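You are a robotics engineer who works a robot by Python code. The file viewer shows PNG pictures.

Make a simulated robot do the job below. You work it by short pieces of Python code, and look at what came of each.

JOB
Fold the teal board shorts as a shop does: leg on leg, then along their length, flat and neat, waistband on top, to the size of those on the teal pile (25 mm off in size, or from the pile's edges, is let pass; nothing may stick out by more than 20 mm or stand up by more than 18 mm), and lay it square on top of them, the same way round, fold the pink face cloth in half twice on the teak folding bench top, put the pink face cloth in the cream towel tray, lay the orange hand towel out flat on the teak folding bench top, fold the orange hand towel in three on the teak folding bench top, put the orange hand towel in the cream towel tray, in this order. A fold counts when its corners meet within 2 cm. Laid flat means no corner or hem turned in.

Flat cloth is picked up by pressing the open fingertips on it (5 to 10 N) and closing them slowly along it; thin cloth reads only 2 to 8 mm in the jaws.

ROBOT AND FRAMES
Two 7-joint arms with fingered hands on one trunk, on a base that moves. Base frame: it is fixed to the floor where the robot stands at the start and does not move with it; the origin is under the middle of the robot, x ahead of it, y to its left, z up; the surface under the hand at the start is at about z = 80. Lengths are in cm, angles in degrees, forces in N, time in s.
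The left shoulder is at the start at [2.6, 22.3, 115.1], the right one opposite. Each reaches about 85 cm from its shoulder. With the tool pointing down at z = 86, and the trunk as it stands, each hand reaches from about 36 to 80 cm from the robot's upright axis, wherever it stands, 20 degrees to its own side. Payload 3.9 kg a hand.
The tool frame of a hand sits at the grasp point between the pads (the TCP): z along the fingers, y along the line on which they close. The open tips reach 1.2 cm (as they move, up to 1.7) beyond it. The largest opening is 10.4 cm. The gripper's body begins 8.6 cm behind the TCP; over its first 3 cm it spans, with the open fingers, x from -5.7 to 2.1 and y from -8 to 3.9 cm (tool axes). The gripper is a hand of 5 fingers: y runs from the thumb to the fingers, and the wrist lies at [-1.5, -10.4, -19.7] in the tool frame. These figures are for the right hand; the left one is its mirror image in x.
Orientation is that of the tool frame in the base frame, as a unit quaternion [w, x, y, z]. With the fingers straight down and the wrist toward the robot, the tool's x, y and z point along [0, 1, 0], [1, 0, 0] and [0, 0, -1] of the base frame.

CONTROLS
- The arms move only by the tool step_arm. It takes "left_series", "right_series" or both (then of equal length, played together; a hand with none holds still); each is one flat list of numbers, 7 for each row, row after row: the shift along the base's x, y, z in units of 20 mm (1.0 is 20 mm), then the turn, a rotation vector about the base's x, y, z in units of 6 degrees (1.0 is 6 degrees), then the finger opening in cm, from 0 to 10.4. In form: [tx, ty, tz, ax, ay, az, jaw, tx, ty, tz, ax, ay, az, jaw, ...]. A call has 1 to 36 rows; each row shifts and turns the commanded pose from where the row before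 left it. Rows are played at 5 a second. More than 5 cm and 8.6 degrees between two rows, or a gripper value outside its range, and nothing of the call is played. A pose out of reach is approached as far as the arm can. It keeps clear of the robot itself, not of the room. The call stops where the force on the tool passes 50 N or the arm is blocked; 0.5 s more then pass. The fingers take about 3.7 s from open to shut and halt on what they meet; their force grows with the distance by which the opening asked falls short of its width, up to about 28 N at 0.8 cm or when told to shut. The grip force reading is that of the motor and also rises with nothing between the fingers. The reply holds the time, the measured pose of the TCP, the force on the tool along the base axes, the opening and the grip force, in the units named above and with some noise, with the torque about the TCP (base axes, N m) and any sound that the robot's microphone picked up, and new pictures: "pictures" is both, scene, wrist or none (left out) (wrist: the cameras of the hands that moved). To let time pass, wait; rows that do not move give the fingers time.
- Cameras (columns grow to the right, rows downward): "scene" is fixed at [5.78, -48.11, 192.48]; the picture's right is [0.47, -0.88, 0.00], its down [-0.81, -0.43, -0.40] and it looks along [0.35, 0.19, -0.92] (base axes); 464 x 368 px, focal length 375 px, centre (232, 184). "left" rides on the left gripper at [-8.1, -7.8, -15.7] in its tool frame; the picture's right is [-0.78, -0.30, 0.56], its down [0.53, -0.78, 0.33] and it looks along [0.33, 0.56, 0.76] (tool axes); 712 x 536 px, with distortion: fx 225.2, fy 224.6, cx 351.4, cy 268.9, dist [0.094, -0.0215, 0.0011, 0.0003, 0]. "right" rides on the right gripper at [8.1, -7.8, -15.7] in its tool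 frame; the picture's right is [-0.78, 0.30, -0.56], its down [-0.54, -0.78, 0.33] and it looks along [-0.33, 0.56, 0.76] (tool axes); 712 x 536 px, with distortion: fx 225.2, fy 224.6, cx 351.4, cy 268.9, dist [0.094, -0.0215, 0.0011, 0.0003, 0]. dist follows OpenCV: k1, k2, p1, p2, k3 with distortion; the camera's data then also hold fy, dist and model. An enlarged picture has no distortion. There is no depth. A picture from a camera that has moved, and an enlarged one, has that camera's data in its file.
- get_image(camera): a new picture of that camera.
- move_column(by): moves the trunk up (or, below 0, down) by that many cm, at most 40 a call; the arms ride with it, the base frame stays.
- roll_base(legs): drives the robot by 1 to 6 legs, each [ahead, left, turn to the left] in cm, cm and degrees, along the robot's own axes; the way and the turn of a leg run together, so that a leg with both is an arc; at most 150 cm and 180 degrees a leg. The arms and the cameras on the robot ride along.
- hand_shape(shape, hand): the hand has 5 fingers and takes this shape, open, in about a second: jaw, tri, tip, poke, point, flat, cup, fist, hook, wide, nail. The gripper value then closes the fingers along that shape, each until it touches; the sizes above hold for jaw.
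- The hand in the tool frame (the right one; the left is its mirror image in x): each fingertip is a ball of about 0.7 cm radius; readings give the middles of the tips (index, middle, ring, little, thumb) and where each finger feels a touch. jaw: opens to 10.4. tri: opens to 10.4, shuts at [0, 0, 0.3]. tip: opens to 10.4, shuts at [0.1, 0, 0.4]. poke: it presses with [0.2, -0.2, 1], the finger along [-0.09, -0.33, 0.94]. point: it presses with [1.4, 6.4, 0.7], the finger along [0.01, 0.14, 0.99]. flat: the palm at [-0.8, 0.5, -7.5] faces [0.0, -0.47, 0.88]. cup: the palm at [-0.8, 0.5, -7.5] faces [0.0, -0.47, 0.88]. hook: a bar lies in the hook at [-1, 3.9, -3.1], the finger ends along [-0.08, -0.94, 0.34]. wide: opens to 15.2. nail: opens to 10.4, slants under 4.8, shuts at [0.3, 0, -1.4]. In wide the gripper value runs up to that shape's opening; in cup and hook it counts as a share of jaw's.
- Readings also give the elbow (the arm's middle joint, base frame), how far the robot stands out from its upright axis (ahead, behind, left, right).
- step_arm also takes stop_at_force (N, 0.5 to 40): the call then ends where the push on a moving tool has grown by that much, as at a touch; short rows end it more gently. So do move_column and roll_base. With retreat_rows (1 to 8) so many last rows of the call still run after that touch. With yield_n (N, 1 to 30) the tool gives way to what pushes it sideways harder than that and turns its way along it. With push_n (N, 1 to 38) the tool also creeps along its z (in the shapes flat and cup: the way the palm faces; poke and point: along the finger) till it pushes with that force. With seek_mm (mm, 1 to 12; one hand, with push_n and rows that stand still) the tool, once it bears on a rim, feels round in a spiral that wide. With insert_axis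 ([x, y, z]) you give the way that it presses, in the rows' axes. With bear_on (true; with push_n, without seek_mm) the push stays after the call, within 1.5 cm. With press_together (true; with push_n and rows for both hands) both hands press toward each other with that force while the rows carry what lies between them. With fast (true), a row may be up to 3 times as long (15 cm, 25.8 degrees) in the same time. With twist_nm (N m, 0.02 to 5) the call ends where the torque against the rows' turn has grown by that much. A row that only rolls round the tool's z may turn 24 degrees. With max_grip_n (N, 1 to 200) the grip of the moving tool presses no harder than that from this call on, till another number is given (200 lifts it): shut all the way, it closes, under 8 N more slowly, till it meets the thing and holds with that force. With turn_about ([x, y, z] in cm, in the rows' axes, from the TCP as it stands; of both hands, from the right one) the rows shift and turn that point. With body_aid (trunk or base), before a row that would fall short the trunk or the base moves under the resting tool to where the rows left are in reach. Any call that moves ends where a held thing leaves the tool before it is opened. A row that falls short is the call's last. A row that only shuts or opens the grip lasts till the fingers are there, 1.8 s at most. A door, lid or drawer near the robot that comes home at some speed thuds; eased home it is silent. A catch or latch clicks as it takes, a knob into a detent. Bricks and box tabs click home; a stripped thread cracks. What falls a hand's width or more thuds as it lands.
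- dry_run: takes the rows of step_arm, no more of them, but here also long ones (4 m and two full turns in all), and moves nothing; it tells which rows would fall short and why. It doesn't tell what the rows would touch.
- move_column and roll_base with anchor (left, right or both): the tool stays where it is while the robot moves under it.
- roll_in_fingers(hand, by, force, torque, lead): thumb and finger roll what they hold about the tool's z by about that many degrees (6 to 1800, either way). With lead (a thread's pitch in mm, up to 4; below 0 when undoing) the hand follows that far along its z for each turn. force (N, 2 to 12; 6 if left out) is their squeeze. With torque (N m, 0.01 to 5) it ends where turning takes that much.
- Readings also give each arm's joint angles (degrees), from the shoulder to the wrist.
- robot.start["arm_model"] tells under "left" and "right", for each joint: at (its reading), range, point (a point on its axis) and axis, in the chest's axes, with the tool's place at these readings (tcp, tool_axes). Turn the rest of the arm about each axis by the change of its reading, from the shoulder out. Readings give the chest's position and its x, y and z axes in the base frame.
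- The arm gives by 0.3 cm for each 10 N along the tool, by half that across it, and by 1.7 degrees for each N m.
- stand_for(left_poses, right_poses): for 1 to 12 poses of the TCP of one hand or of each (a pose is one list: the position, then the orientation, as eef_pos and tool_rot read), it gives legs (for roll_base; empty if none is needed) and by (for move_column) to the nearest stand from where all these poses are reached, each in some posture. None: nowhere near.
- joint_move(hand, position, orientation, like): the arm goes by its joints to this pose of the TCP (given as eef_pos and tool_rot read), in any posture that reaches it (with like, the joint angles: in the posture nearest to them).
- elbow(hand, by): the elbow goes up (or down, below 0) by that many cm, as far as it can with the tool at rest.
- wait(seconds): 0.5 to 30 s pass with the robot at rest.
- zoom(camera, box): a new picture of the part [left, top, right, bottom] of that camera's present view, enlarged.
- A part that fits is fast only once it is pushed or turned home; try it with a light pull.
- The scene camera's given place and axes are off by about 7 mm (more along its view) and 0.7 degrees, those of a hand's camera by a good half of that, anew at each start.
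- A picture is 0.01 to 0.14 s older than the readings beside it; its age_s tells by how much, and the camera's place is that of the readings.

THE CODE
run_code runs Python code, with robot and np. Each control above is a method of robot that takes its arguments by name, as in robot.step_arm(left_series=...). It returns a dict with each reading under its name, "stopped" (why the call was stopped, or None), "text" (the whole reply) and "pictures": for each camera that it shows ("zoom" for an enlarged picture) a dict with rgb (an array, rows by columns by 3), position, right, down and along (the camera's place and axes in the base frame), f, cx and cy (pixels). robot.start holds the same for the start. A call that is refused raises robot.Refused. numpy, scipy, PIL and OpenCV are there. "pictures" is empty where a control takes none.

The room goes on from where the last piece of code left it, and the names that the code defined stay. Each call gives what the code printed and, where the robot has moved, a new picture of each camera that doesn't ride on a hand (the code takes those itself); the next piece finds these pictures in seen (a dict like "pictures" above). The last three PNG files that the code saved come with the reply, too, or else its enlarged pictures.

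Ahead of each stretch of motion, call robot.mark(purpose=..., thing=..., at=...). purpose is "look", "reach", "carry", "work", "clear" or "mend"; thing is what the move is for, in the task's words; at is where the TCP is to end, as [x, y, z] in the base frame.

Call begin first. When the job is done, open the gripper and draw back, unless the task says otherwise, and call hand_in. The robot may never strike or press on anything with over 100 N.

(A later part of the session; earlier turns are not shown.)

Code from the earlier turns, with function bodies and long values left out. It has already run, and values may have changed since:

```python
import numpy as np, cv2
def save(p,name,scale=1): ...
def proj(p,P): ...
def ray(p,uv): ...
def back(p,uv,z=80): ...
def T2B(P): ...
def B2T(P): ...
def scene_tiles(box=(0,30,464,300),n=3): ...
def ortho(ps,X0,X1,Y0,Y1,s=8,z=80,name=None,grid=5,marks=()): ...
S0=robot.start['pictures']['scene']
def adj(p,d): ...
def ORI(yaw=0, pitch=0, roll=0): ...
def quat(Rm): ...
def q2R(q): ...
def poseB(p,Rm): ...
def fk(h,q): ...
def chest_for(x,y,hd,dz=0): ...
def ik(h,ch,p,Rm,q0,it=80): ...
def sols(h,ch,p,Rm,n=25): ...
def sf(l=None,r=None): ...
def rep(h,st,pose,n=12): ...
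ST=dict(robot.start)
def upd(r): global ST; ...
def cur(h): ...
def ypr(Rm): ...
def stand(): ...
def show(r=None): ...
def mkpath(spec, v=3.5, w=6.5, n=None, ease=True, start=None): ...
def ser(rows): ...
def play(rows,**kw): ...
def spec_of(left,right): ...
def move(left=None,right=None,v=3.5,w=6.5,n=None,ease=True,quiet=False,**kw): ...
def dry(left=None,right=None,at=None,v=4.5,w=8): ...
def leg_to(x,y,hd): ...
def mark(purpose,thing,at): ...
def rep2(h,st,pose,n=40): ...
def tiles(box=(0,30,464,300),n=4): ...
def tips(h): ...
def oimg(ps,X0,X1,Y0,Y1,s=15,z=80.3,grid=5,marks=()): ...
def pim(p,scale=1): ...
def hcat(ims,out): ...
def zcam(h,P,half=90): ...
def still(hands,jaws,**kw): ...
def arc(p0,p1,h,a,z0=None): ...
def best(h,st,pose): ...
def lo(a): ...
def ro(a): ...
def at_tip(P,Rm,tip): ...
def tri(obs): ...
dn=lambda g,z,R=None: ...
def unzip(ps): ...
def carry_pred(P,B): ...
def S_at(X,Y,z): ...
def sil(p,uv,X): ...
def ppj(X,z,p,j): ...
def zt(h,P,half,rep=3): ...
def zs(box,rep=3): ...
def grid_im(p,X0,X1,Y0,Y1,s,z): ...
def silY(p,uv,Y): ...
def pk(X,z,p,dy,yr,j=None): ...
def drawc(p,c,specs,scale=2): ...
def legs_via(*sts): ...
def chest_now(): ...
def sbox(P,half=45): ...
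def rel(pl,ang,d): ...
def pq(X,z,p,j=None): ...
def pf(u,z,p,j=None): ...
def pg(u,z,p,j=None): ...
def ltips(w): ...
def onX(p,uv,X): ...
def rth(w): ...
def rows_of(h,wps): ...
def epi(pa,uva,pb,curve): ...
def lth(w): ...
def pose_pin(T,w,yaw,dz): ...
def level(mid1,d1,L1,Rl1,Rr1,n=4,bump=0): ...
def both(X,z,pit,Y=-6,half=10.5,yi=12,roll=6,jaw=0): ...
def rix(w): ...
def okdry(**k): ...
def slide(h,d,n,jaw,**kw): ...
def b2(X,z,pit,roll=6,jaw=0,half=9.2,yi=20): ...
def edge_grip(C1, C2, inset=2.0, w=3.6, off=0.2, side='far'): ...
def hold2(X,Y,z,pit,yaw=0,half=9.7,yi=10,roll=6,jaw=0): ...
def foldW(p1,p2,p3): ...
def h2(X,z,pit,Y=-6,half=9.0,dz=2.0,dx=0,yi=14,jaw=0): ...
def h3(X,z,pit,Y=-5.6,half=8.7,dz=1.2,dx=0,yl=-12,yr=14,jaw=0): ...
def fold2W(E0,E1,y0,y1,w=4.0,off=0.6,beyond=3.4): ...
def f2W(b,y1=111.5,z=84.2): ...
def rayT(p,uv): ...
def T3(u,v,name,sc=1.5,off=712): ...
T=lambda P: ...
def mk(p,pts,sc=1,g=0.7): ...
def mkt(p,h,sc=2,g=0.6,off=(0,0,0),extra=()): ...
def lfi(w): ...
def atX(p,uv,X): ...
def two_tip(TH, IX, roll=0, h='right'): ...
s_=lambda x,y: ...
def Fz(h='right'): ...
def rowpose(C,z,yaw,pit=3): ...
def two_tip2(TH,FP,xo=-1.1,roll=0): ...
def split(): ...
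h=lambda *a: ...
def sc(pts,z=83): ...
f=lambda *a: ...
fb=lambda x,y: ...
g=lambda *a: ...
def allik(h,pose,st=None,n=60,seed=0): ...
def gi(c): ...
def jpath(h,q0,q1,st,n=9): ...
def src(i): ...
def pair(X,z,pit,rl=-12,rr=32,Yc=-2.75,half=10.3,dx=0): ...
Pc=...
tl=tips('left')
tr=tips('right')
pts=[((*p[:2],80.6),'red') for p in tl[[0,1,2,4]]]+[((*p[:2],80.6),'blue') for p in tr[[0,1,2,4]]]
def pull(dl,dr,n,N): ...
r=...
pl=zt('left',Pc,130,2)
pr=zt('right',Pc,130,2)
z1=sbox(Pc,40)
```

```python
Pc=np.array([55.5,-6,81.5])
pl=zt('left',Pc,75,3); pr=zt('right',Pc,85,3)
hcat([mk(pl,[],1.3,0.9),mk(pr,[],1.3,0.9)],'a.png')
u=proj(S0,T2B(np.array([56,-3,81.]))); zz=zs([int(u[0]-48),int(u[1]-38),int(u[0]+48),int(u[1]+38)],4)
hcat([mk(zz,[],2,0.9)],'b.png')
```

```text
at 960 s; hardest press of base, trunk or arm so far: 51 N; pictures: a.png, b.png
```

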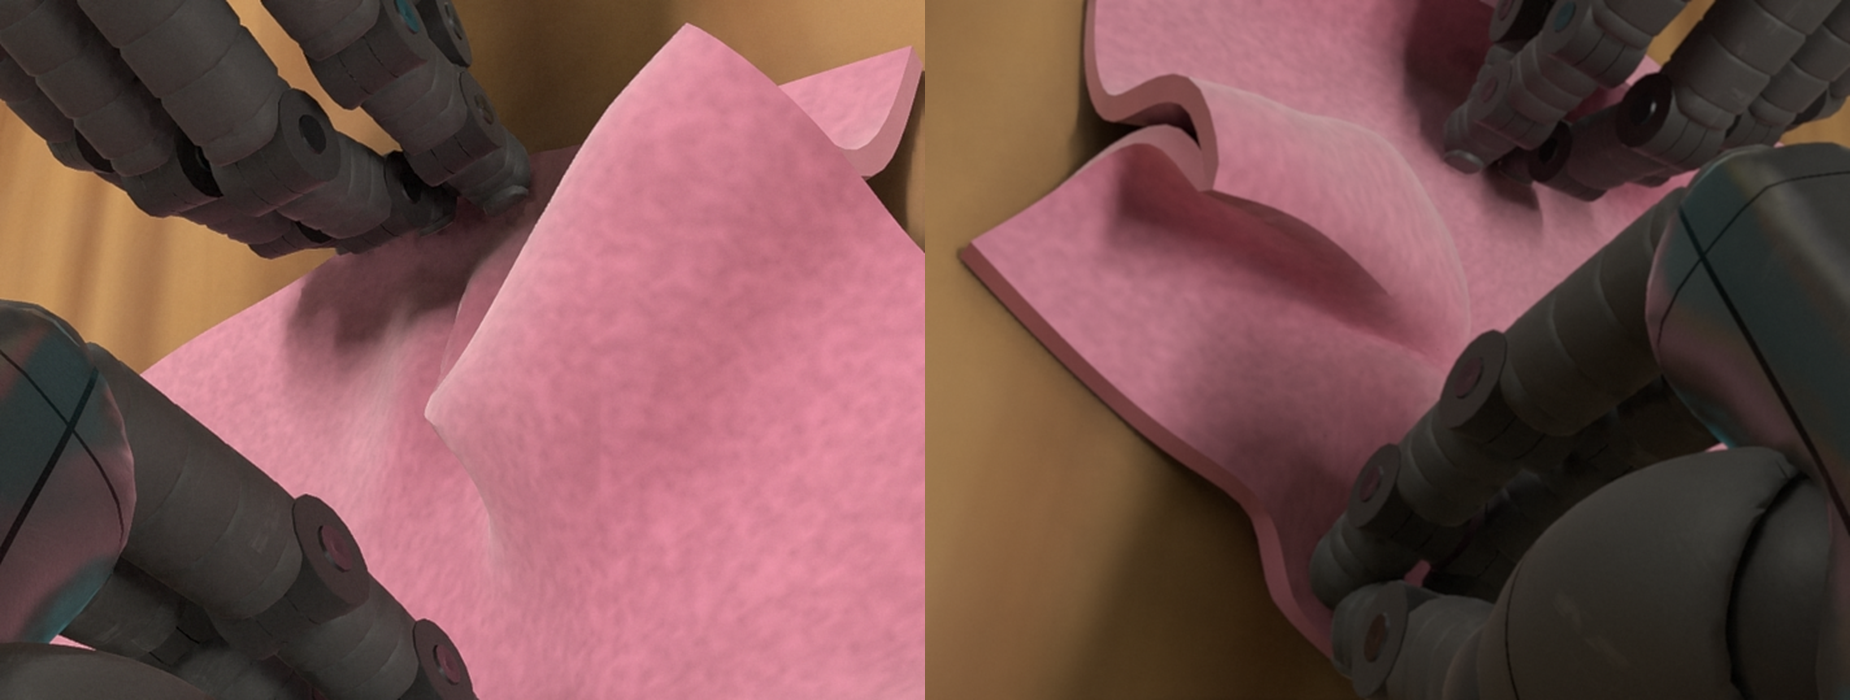

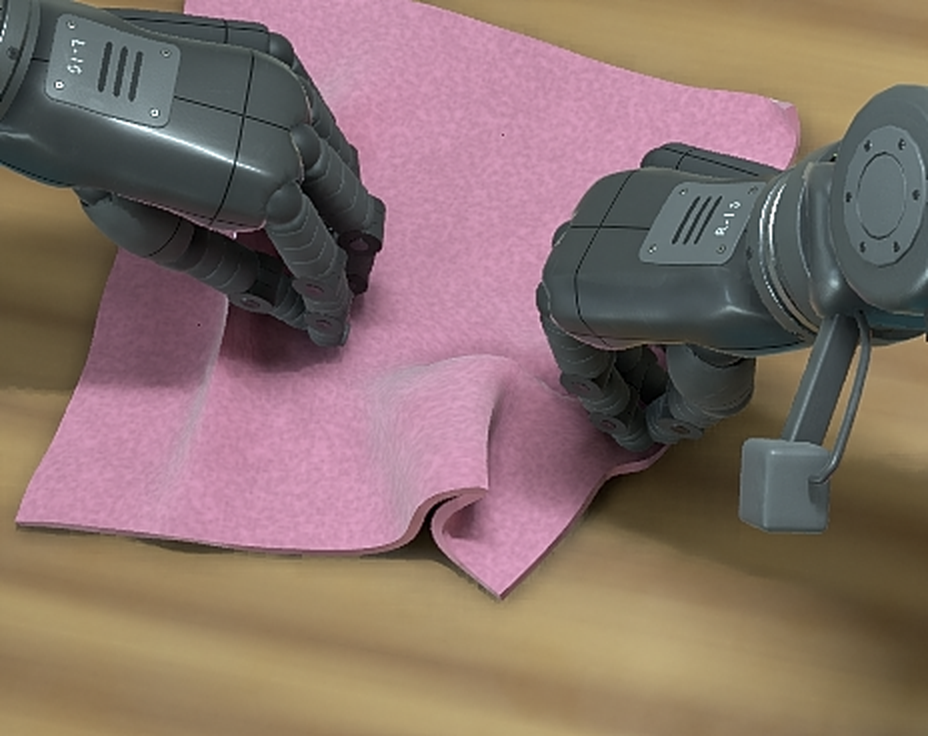

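```python
L2=[((57.6,2.2,83.6),None,0),((54,1.6,84.6),None,0),((51.2,1.0,84.0),None,0)]
R2=[((55.9,-11.3,84),None,0),((53.5,-10.8,85.6),None,0),((51.5,-10.0,85.2),None,0)]
r=move(left=L2,right=R2,v=1.8)
Pc=np.array([52,-5,81.5])
pl=zt('left',Pc,110,2); pr=zt('right',Pc,120,2); z1=sbox(Pc,42)
tl=tips('left'); tr=tips('right'); 
pts=[((*p[:2],80.6),'red') for p in tl[[0,1,2,4]]]+[((*p[:2],80.6),'blue') for p in tr[[0,1,2,4]]]
hcat([mk(pl,pts,1),mk(pr,pts,1),mk(z1,pts,1)],'a.png')
```

```text
stopped: None
t 961.8 stand [  5.41 -11.31   8.4 ] chest z 126.8
left [51.1   2.13 82.6 ] ypr [-79.9   8.3   0.2] w 0.0 gf 2.8 F [-0.2 -0.4  0. ] elb [ 24.  29. 109.] q [ 52  30 -73  71 103 -51 -69]
right [ 51.48 -10.04  84.01] ypr [80.2  8.2  0.1] w 0.0 gf 2.8 F [1.2 0.7 0.1] elb [ 28. -44. 102.] q [ 31  26 -43  86  68 -58 -43]
at 962 s; hardest press of base, trunk or arm so far: 51 N; pictures: scene, a.png
```

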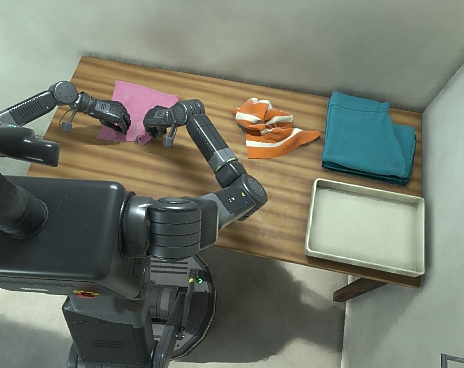

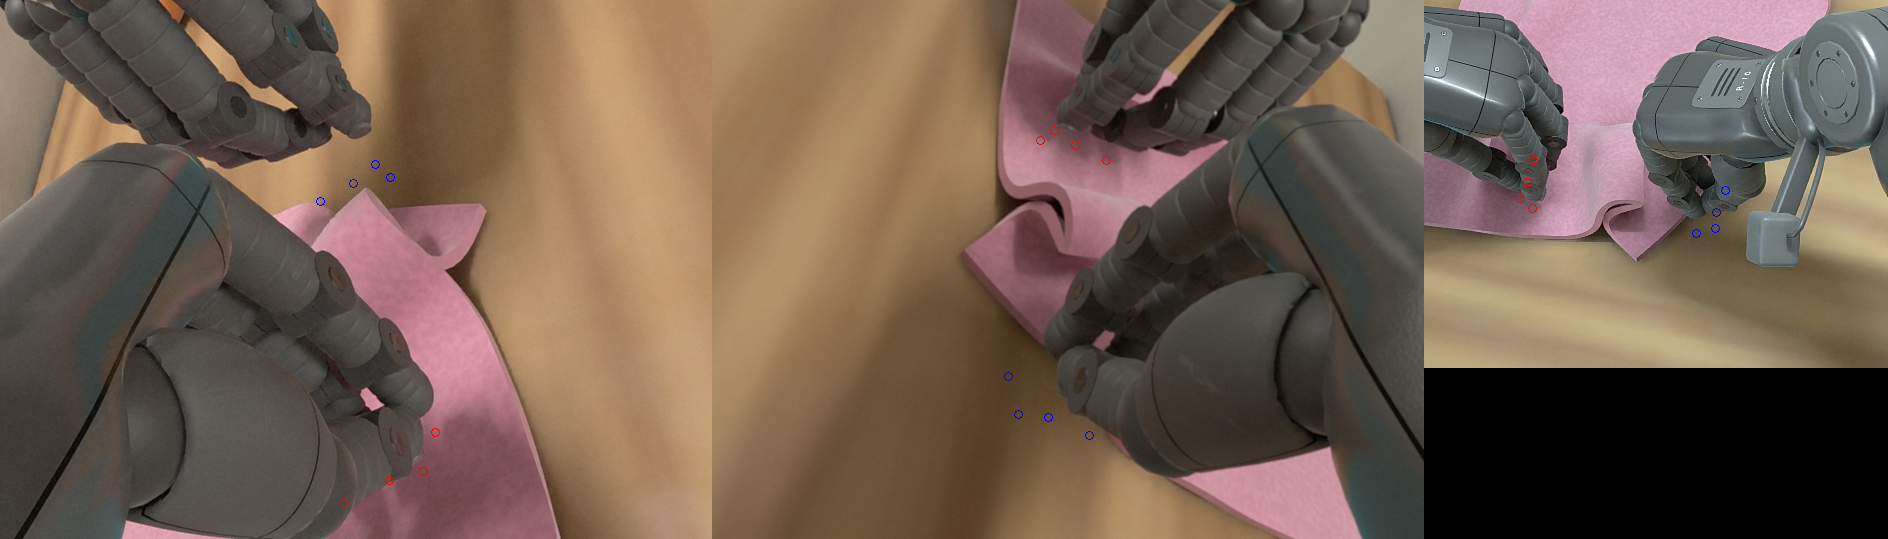

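```python
print('BL',tri([(pl,(485,207)),(pr,(253,255))]))
print('crest',tri([(pl,(367,189)),(pr,(352,252))]))
for uv in ((300,305),(340,345),(400,428),(460,478)): print('B',B2T(back(pr,uv,80.3)).round(1))
for uv in ((400,208),(300,205),(275,215)): print('Bl',B2T(back(pl,uv,80.3)).round(1))
u=proj(S0,T2B(np.array([57,0,81.]))); zz=zs([int(u[0]-55),int(u[1]-44),int(u[0]+55),int(u[1]+44)],4)
hcat([oimg([zz],42,76,-18,18,s=20,z=80.6),mk(zt('right',np.array([53,-6,81.]),80,2),[],1.3,0.8)],'a.png')
```

```text
BL (array([48.09, -5.7 , 80.65]), [13.6, 13.2])
crest (array([50.42, -6.02, 83.45]), [7.3, 7.3])
B [[50.7 -6.4 80.3]]
B [[52.5 -7.3 80.3]]
B [[55.4 -9.4 80.3]]
B [[ 58.2 -10.5  80.3]]
Bl [[50.9 -7.8 80.3]]
Bl [[ 55.5 -11.   80.3]]
Bl [[ 56.9 -11.3  80.3]]
at 962 s; hardest press of base, trunk or arm so far: 51 N; pictures: a.png
```

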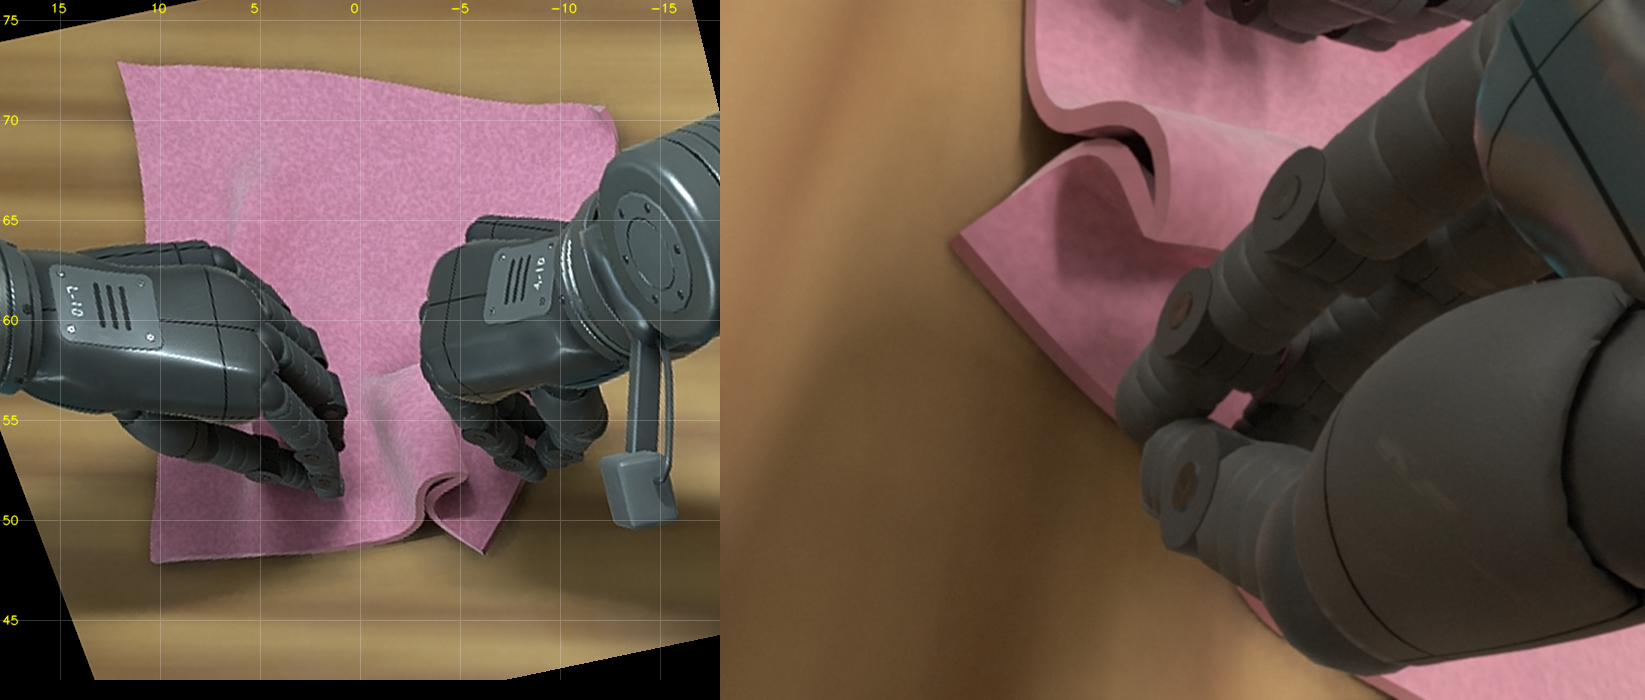

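```python
L2=[((51.3,2.0,82.3),None,0),((51.3,2.0,81.7),None,0)]
R2=[((52.2,-8.8,82.7),ORI(66,4,0),0),((52.7,-7.5,81.8),ORI(62,2,0),0)]
if okdry(left=L2,right=R2):
    move(left=L2,right=R2,v=1.2,quiet=True)
    r=still(['left','right'],[0]*4,push_n=12); show(r)
    Pc=np.array([52.5,-5,81.5])
    pl=zt('left',Pc,110,2); pr=zt('right',Pc,100,2); z1=sbox(Pc,40)
    hcat([mk(pl,[],1),mk(pr,[],1),mk(z1,[],1)],'a.png')
```

```text
stopped: None
t 964.7 stand [  5.42 -11.3    8.4 ] chest z 126.81
left [51.38  1.75 81.15] ypr [-79.9   8.6   0.5] w 0.0 gf 10.0 F [-0.9  1.5 12. ] elb [ 24.  28. 108.] q [ 50  28 -72  66 104 -51 -73]
right [52.77 -7.3  81.37] ypr [62.   2.5 -0.1] w 0.0 gf 10.9 F [ 1.2 -0.9 11.7] elb [ 28. -40. 100.] q [ 30  18 -45  84  44 -56 -17]
at 965 s; hardest press of base, trunk or arm so far: 51 N; pictures: scene, a.png
```

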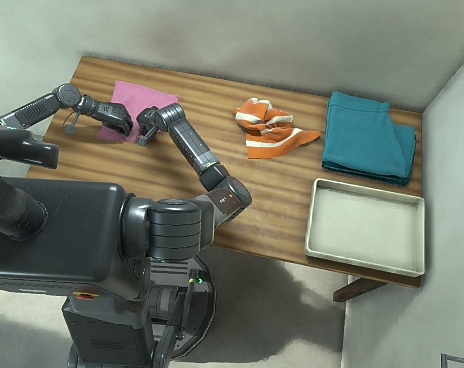

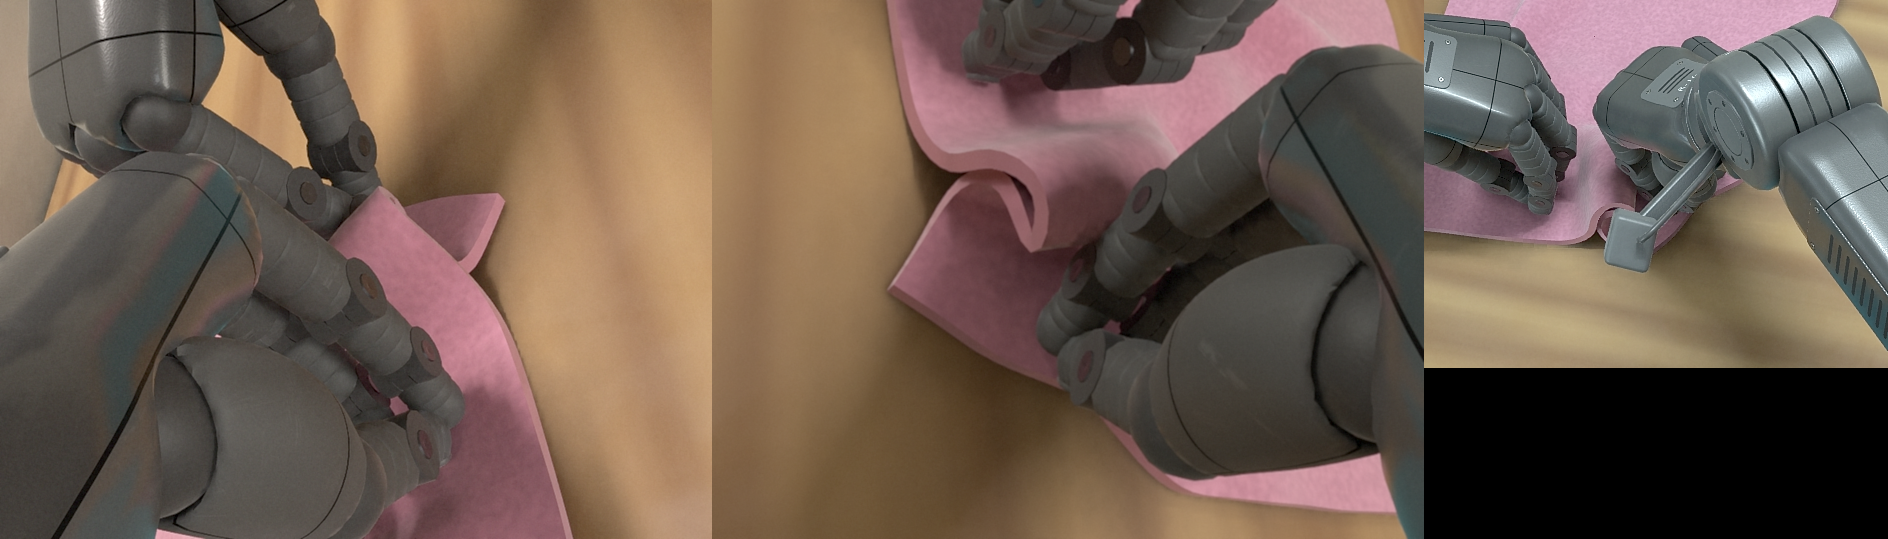

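```python
for k in range(2):
    r=pull([0,0,0],[-0.3,-2.2,0],4,13)
    print(cur('left')[0],B2T(ST['left_ft_force']).round(1),cur('right')[0],B2T(ST['right_ft_force']).round(1))
pl=zt('left',Pc,110,2); pr=zt('right',Pc,120,2); z1=sbox(Pc,40)
hcat([mk(pl,[],1),mk(pr,[],1),mk(z1,[],1)],'a.png')
```

```text
[51.39  1.78 81.15] [-0.9  1.2 13.2] [52.44 -9.15 81.38] [ 1.2  4.3 14.9]
[51.39  1.76 81.15] [-1.2  1.2 13.4] [ 52.15 -11.36  81.39] [ 2.4  4.8 14.4]
at 968 s; hardest press of base, trunk or arm so far: 51 N; pictures: scene, a.png
```

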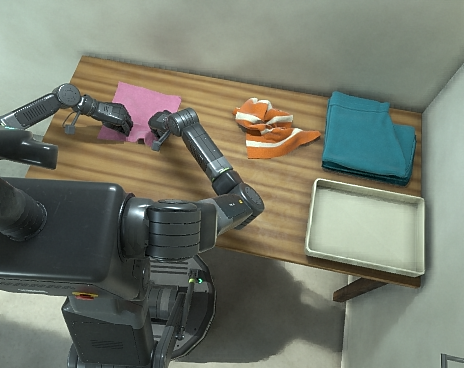

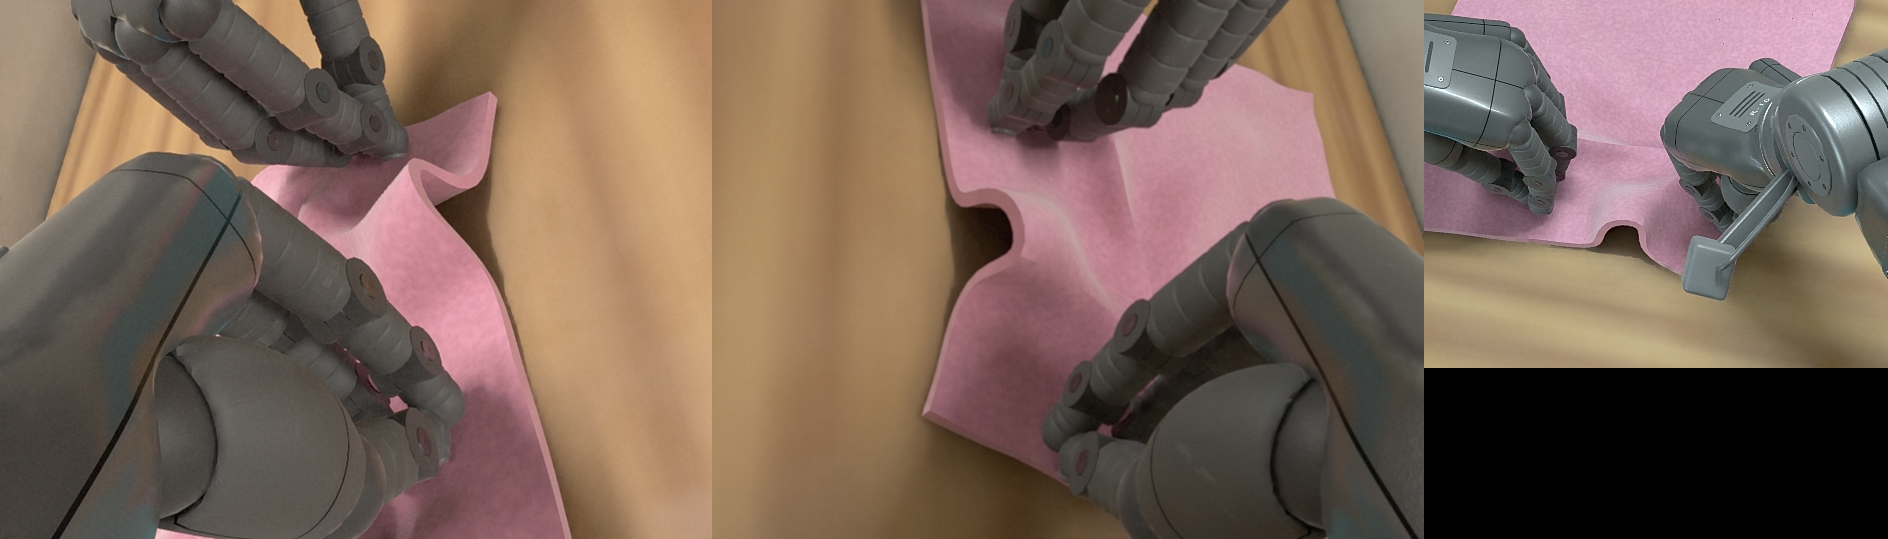

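```python
a=T2B(np.array([-0.2,-1.3,0]))/4/2
rows={'left':np.zeros((5,7)),'right':np.array([[*a,0,0,22/4/6,0]]*4+[[0]*7],float)}
r=play(rows,push_n=11); print(cur('right')[0],B2T(ST['right_ft_force']).round(1),B2T(ST['left_ft_force']).round(1))
mark('reach','pink face cloth: its two far corners',(68,9,88))
L2=[((51.4,1.8,85),None,0.5),((56,6,90),ORI(-45,6,-3),2.5),((62,9.5,90),ORI(-12,6,-6),3.5)]
R2=[((52,-12.6,85.2),None,0.5),((56,-14,90),ORI(48,5,3),2.5),((62,-12,90),ORI(12,6,6),3.5)]
r=move(left=L2,right=R2,v=2.6,w=7.5)
u=proj(S0,T2B(np.array([59,-1,81.]))); zz=zs([int(u[0]-55),int(u[1]-44),int(u[0]+55),int(u[1]+44)],4)
pl=gi('left'); pr=gi('right')
hcat([oimg([zz],42,76,-18,18,s=14,z=80.5),mk(pl,[],1),mk(pr,[],1)],'a.png')
```

```text
[ 51.99 -12.76  81.42] [ 2.5  5.3 11.8] [-1.1 -0.6 10.9]
stopped: None
t 972.4 stand [  5.42 -11.3    8.4 ] chest z 126.8
left [61.95  9.52 89.26] ypr [-12.1   5.6  -6.4] w 3.39 gf 0.1 F [ 0.2 -0.4  0. ] elb [ 25.  31. 112.] q [ 57  34 -72  79  49 -42  31]
right [ 61.86 -12.33  89.15] ypr [12.3  5.5  6.3] w 3.52 gf 0.0 F [ 1.   0.6 -0.1] elb [ 28. -38. 100.] q [ 31  15 -34  90  12 -68  33]
at 972 s; hardest press of base, trunk or arm so far: 51 N; pictures: scene, a.png
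```

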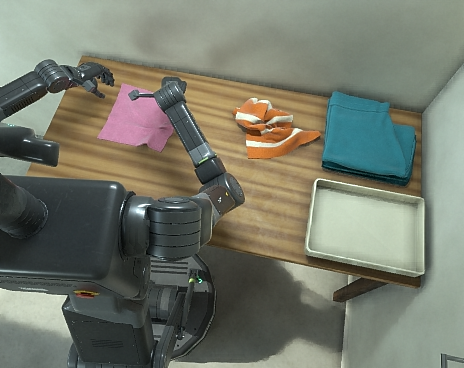

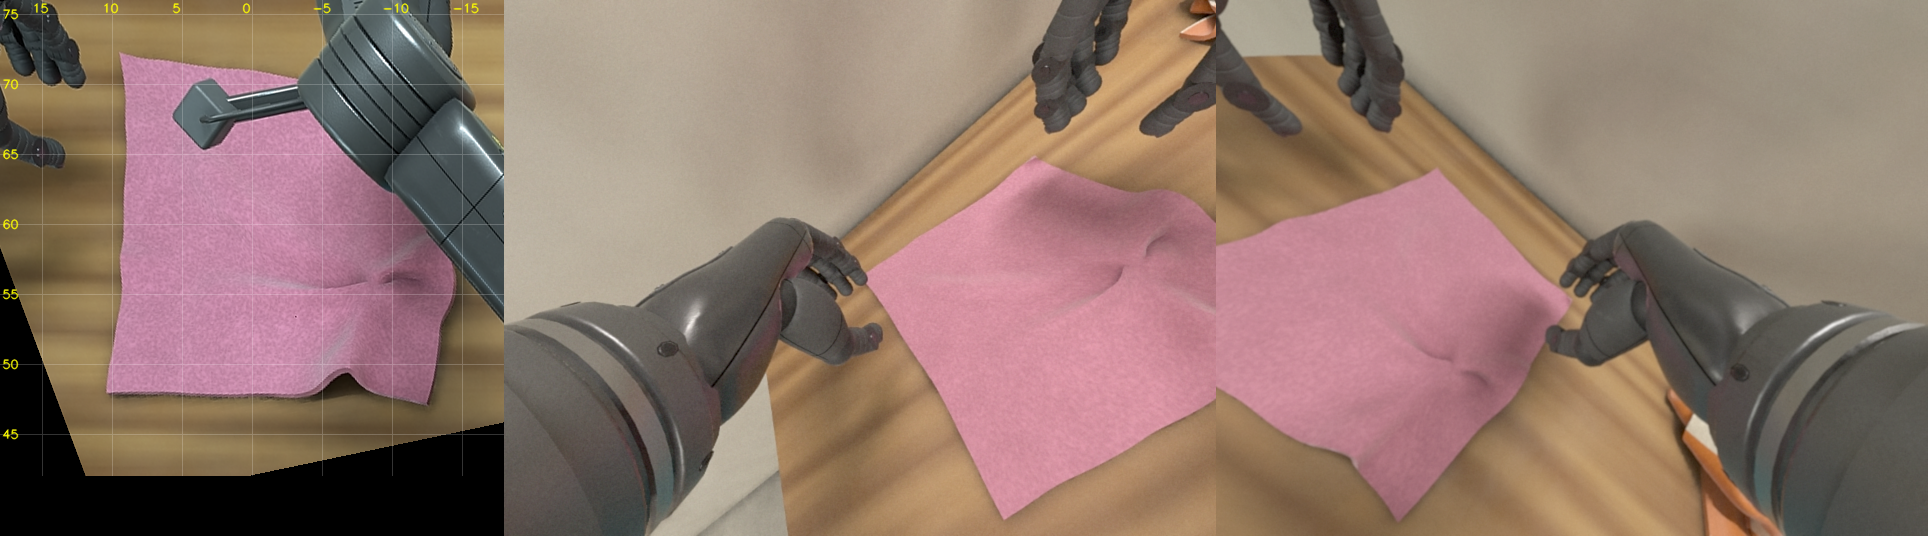

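```python
Pc=np.array([55,-9,80.8])
pl=zt('left',Pc,70,3); pr=zt('right',Pc,95,3)
hcat([mk(pl,[],1.3,1.0),mk(pr,[],1.3,1.0)],'a.png')
u=proj(S0,T2B(np.array([55,-6,81.]))); zz=zs([int(u[0]-39),int(u[1]-31),int(u[0]+39),int(u[1]+31)],6)
PL=[zt('left',np.array(p),110,2) for p in ([70,8,80.4],[69,-13,80.4])]
PR=[zt('right',np.array(p),110,2) for p in ([70,8,80.4],[69,-13,80.4])]
hcat([mk(zz,[],1.6,1.0),oimg(PL,60,76,-20,14,s=17,z=80.45),oimg(PR,60,76,-20,14,s=17,z=80.45)],'b.png')
```

```text
at 972 s; hardest press of base, trunk or arm so far: 51 N; pictures: a.png, b.png
```

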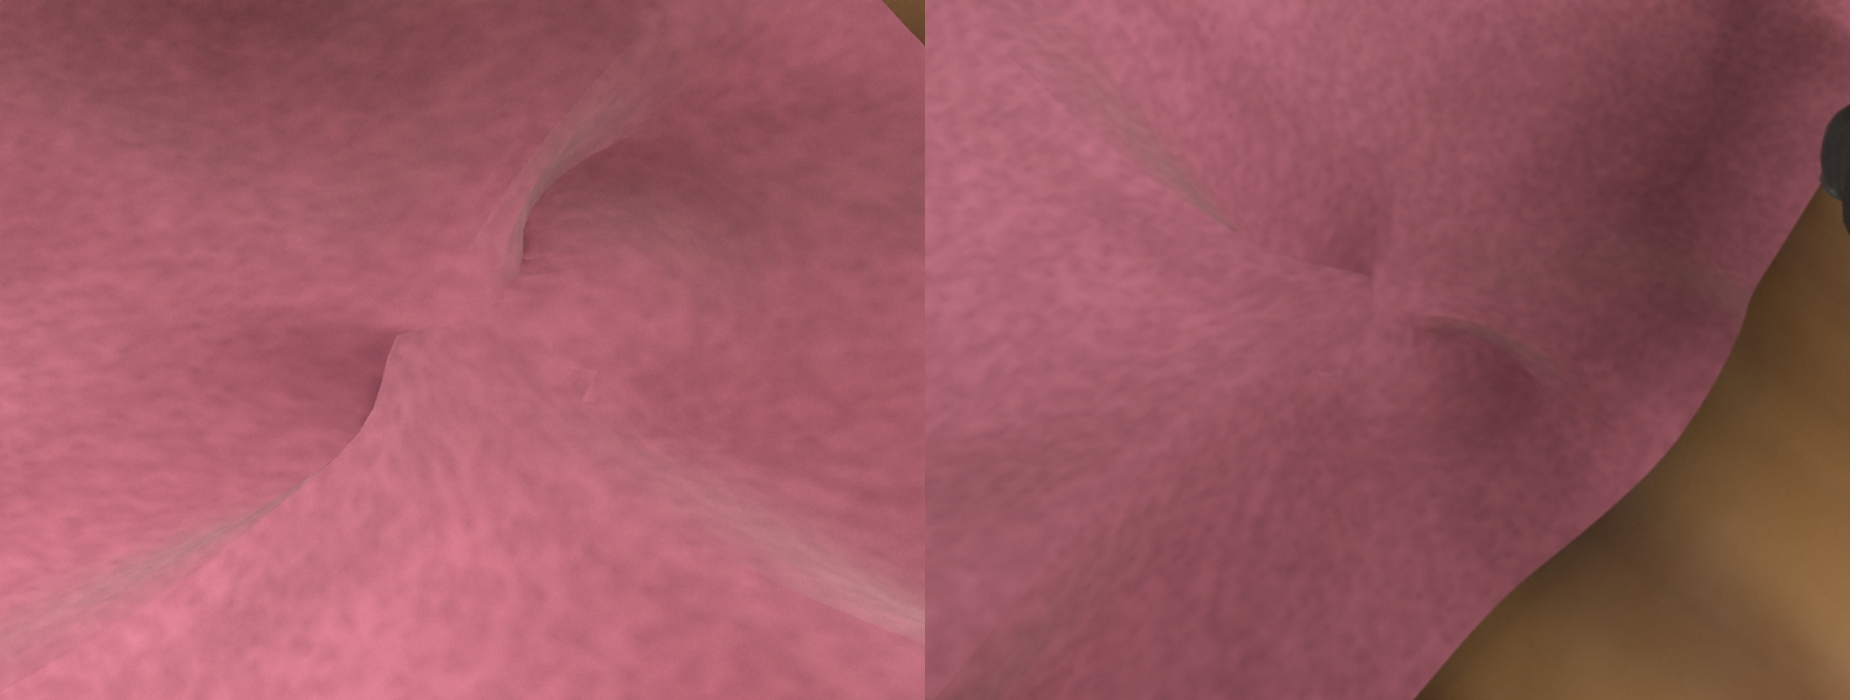

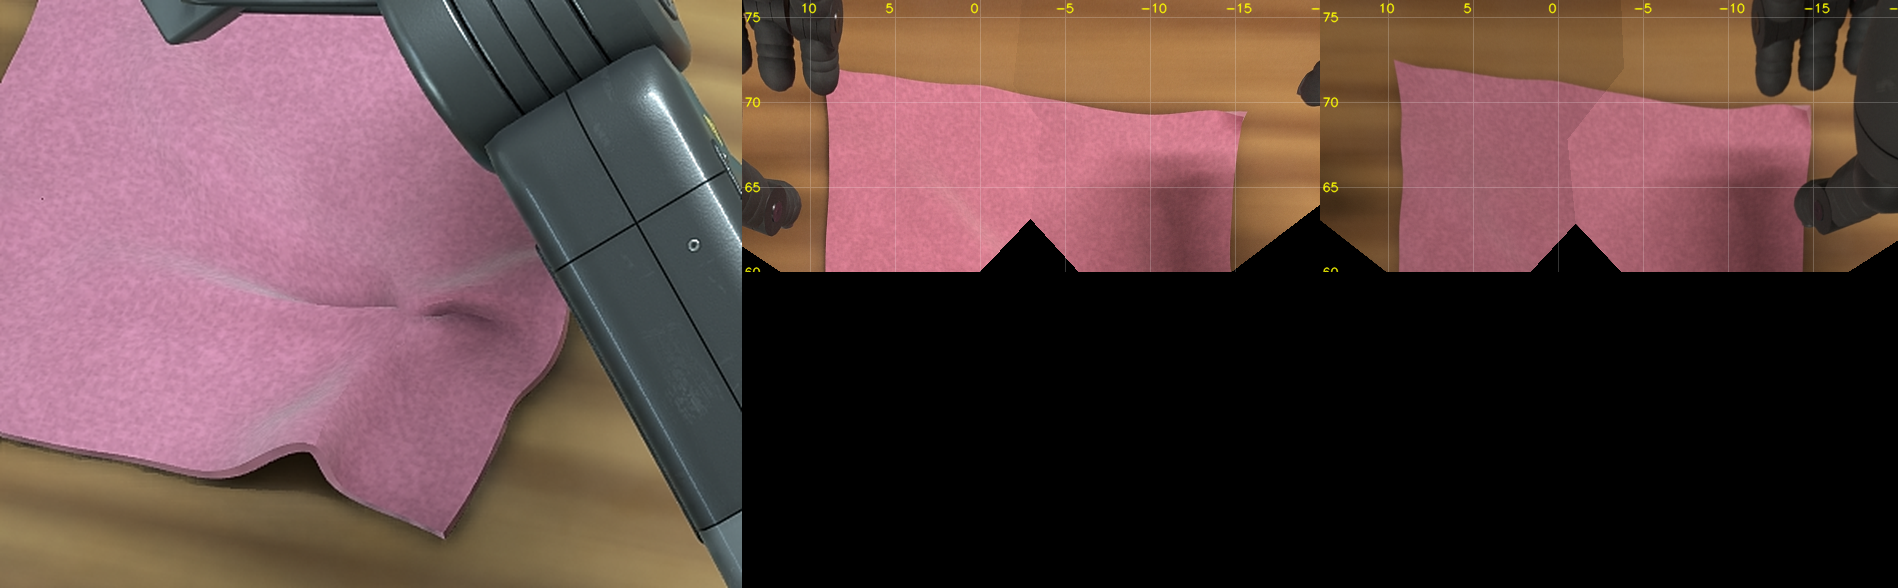

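```python
mark('mend','pink face cloth: pull the last pucker out',(60.5,-8.3,81.5))
print(tri([(pl,np.array((470,310))/1.3),(pr,np.array((465,305))/1.3)]))
L2=[((62,0,88),ORI(-50,12,-3),1.5),((60.6,-8.2,85),ORI(-76,12,0),0),((60.5,-8.3,81.8),ORI(-78,10,0),0)]
R2=[((53,-13,88),ORI(52,8,3),1.5),((50.2,-9.8,85),ORI(78,9,0),0),((50,-9.6,81.9),ORI(80,8,0),0)]
print(okdry(left=L2+[((65,-8.3,81.8),None,0)],right=R2+[(None,None,0)]))
```

```text
(array([55.36, -8.65, 81.83]), [13.4, 8.3])
rows 10 left hand would fall short: row 10 (row 10: the arm is stretched; short by 3.7 cm and 0.0 degrees; the last pose is in reach with the trunk moved by -20.0 cm; with body_aid the robot looks for a place from which the rows are in reach)

False
at 972 s; hardest press of base, trunk or arm so far: 51 N; pictures: scene
```

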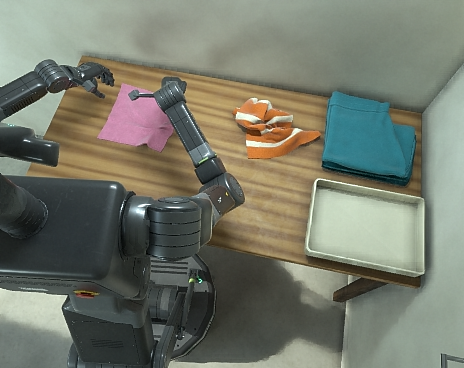

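```python
r=upd(robot.move_column(by=-9,anchor='both'))
L2=[((62,0,88.5),ORI(-45,12,-3),1.5),((60.6,-8.0,85.5),ORI(-66,12,0),0),((60.5,-8.1,82.0),ORI(-68,10,0),0)]
R2=[((53,-14,88),ORI(52,8,3),1.5),((50.2,-9.8,85),ORI(78,9,0),0),((50,-9.6,82.0),ORI(80,8,0),0)]
if okdry(left=L2+[((62.5,-8.1,81.8),None,0)],right=R2+[((47,-9.6,81.9),None,0)]):
    r=move(left=L2,right=R2,v=2.4,w=7.5)
    r=still(['left','right'],[0]*5,push_n=14); show(r)
    r=pull([1.5,0,0],[-1.8,0,0],4,15)
    print(cur('left')[0],B2T(ST['left_ft_force']).round(1),cur('right')[0],B2T(ST['right_ft_force']).round(1))
    Pc=np.array([55,-9,81.])
    pl=zt('left',Pc,100,2); pr=zt('right',Pc,100,2); z1=sbox(Pc,40)
    hcat([mk(pl,[],1,0.9),mk(pr,[],1,0.9),mk(z1,[],1)],'a.png')
```

```text
stopped: None
t 978.2 stand [  5.42 -11.3    8.4 ] chest z 117.81
left [60.58 -8.09 81.89] ypr [-68.2  10.   -0. ] w 0.0 gf 2.9 F [ 0.1 -0.1 -0.2] elb [ 31.  22. 103.] q [ 63  15 -71  63  92 -48 -45]
right [50.02 -9.67 81.92] ypr [80.2  8.2  0.1] w 0.0 gf 11.4 F [ 1.   0.7 -0.1] elb [ 29. -44.  93.] q [ 33  27 -39 100  64 -67 -32]
stopped: None
t 979.6 stand [  5.41 -11.31   8.4 ] chest z 117.82
left [60.62 -8.47 81.19] ypr [-68.2  10.4   0.4] w 0.0 gf 9.9 F [-2.6  2.2 14.4] elb [ 31.  21. 102.] q [ 62  14 -71  61  92 -48 -47]
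right [50.04 -9.56 81.38] ypr [80.2  8.1 -0.3] w 0.0 gf 11.3 F [ 1.  -2.1 13.5] elb [ 29. -44.  93.] q [ 33  27 -40  99  64 -66 -33]
[61.77 -8.62 81.22] [-10.2   0.1  14.1] [48.69 -9.39 81.35] [ 9.4  0.1 14. ]
at 981 s; hardest press of base, trunk or arm so far: 51 N; pictures: scene, a.png
```

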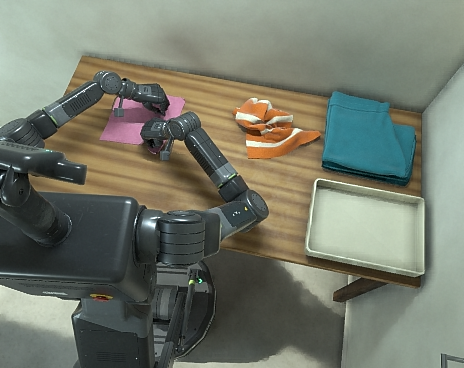

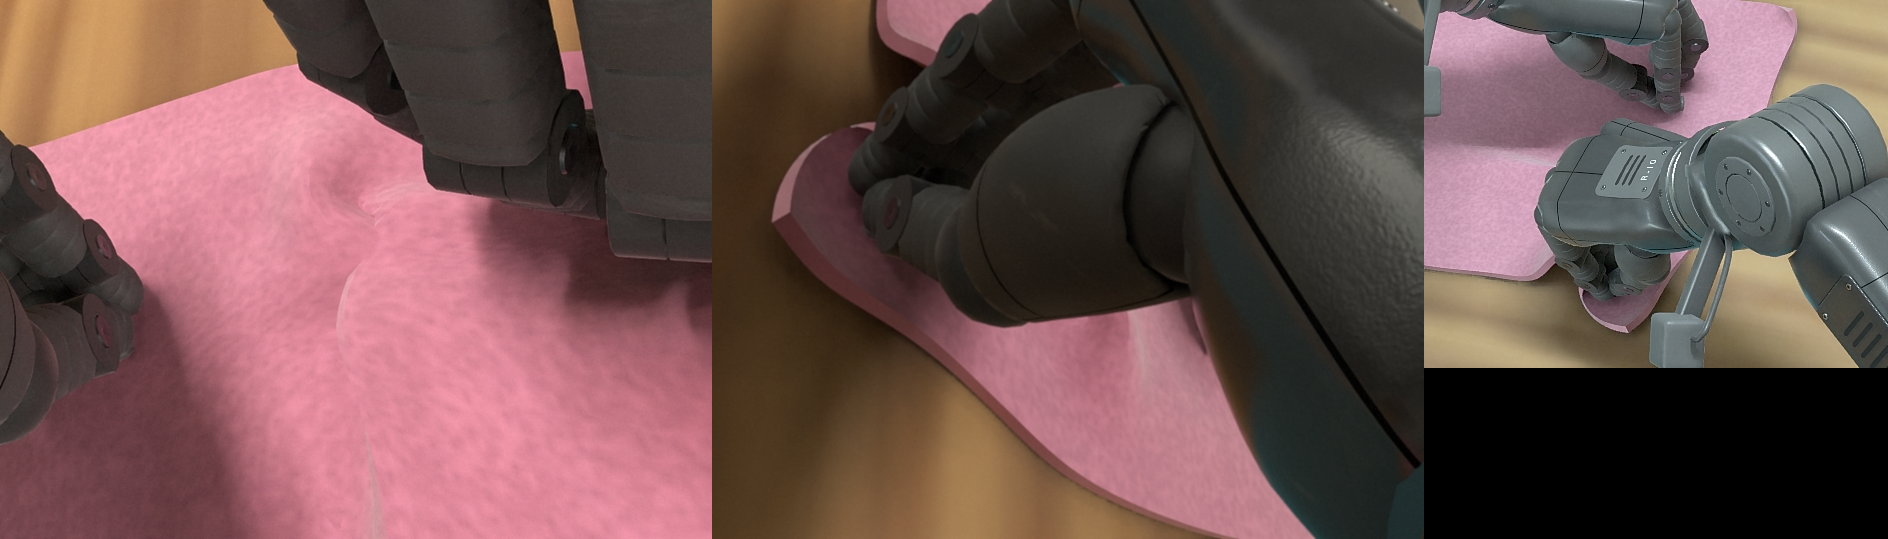

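```python
r=pull([0.8,0,0],[-0.8,0,0],4,21)
print(cur('left')[0],B2T(ST['left_ft_force']).round(1),cur('right')[0],B2T(ST['right_ft_force']).round(1))
pl=zt('left',Pc,100,2); pr=zt('right',Pc,100,2); z1=sbox(Pc,40)
hcat([mk(pl,[],1,0.9),mk(pr,[],1,0.9),mk(z1,[],1)],'a.png')
```

```text
[62.4  -8.73 81.23] [-16.9   1.5  20.4] [48.24 -9.33 81.3 ] [17.  -0.2 21. ]
at 982 s; hardest press of base, trunk or arm so far: 51 N; pictures: scene, a.png
```

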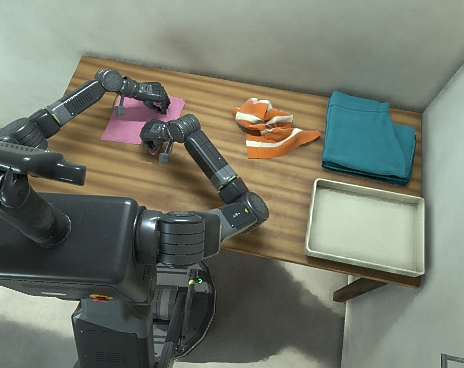

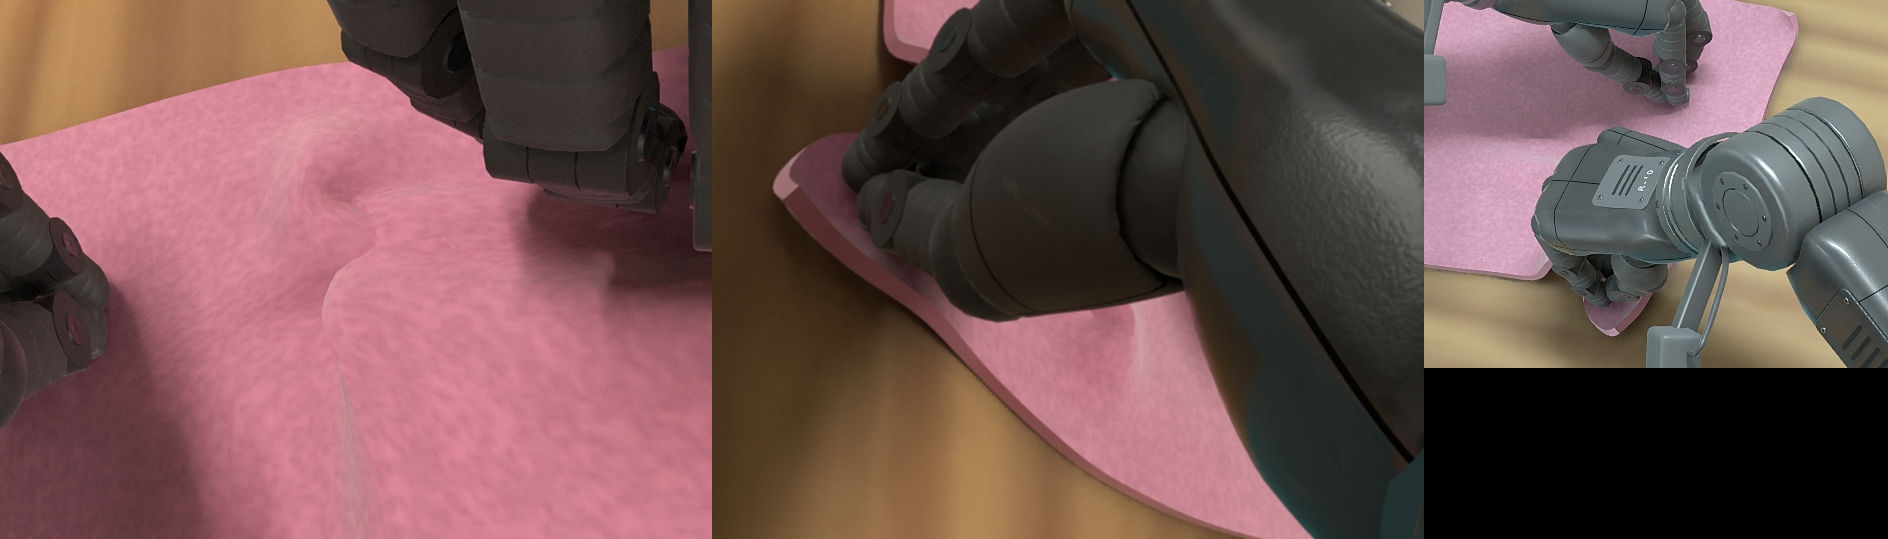

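```python
r=pull([1.0,0,0],[-1.0,0,0],5,28); print(r['stopped'])
print(cur('left')[0],B2T(ST['left_ft_force']).round(1),cur('right')[0],B2T(ST['right_ft_force']).round(1))
pl=zt('left',Pc,100,2); pr=zt('right',Pc,100,2); z1=sbox(Pc,40)
hcat([mk(pl,[],1,0.9),mk(pr,[],1,0.9),mk(z1,[],1)],'a.png')
```

```text
None
[63.5  -8.62 81.27] [-16.2   5.3  25.9] [47.73 -9.26 81.26] [23.8 -1.3 28.4]
at 984 s; hardest press of base, trunk or arm so far: 51 N; pictures: scene, a.png
```

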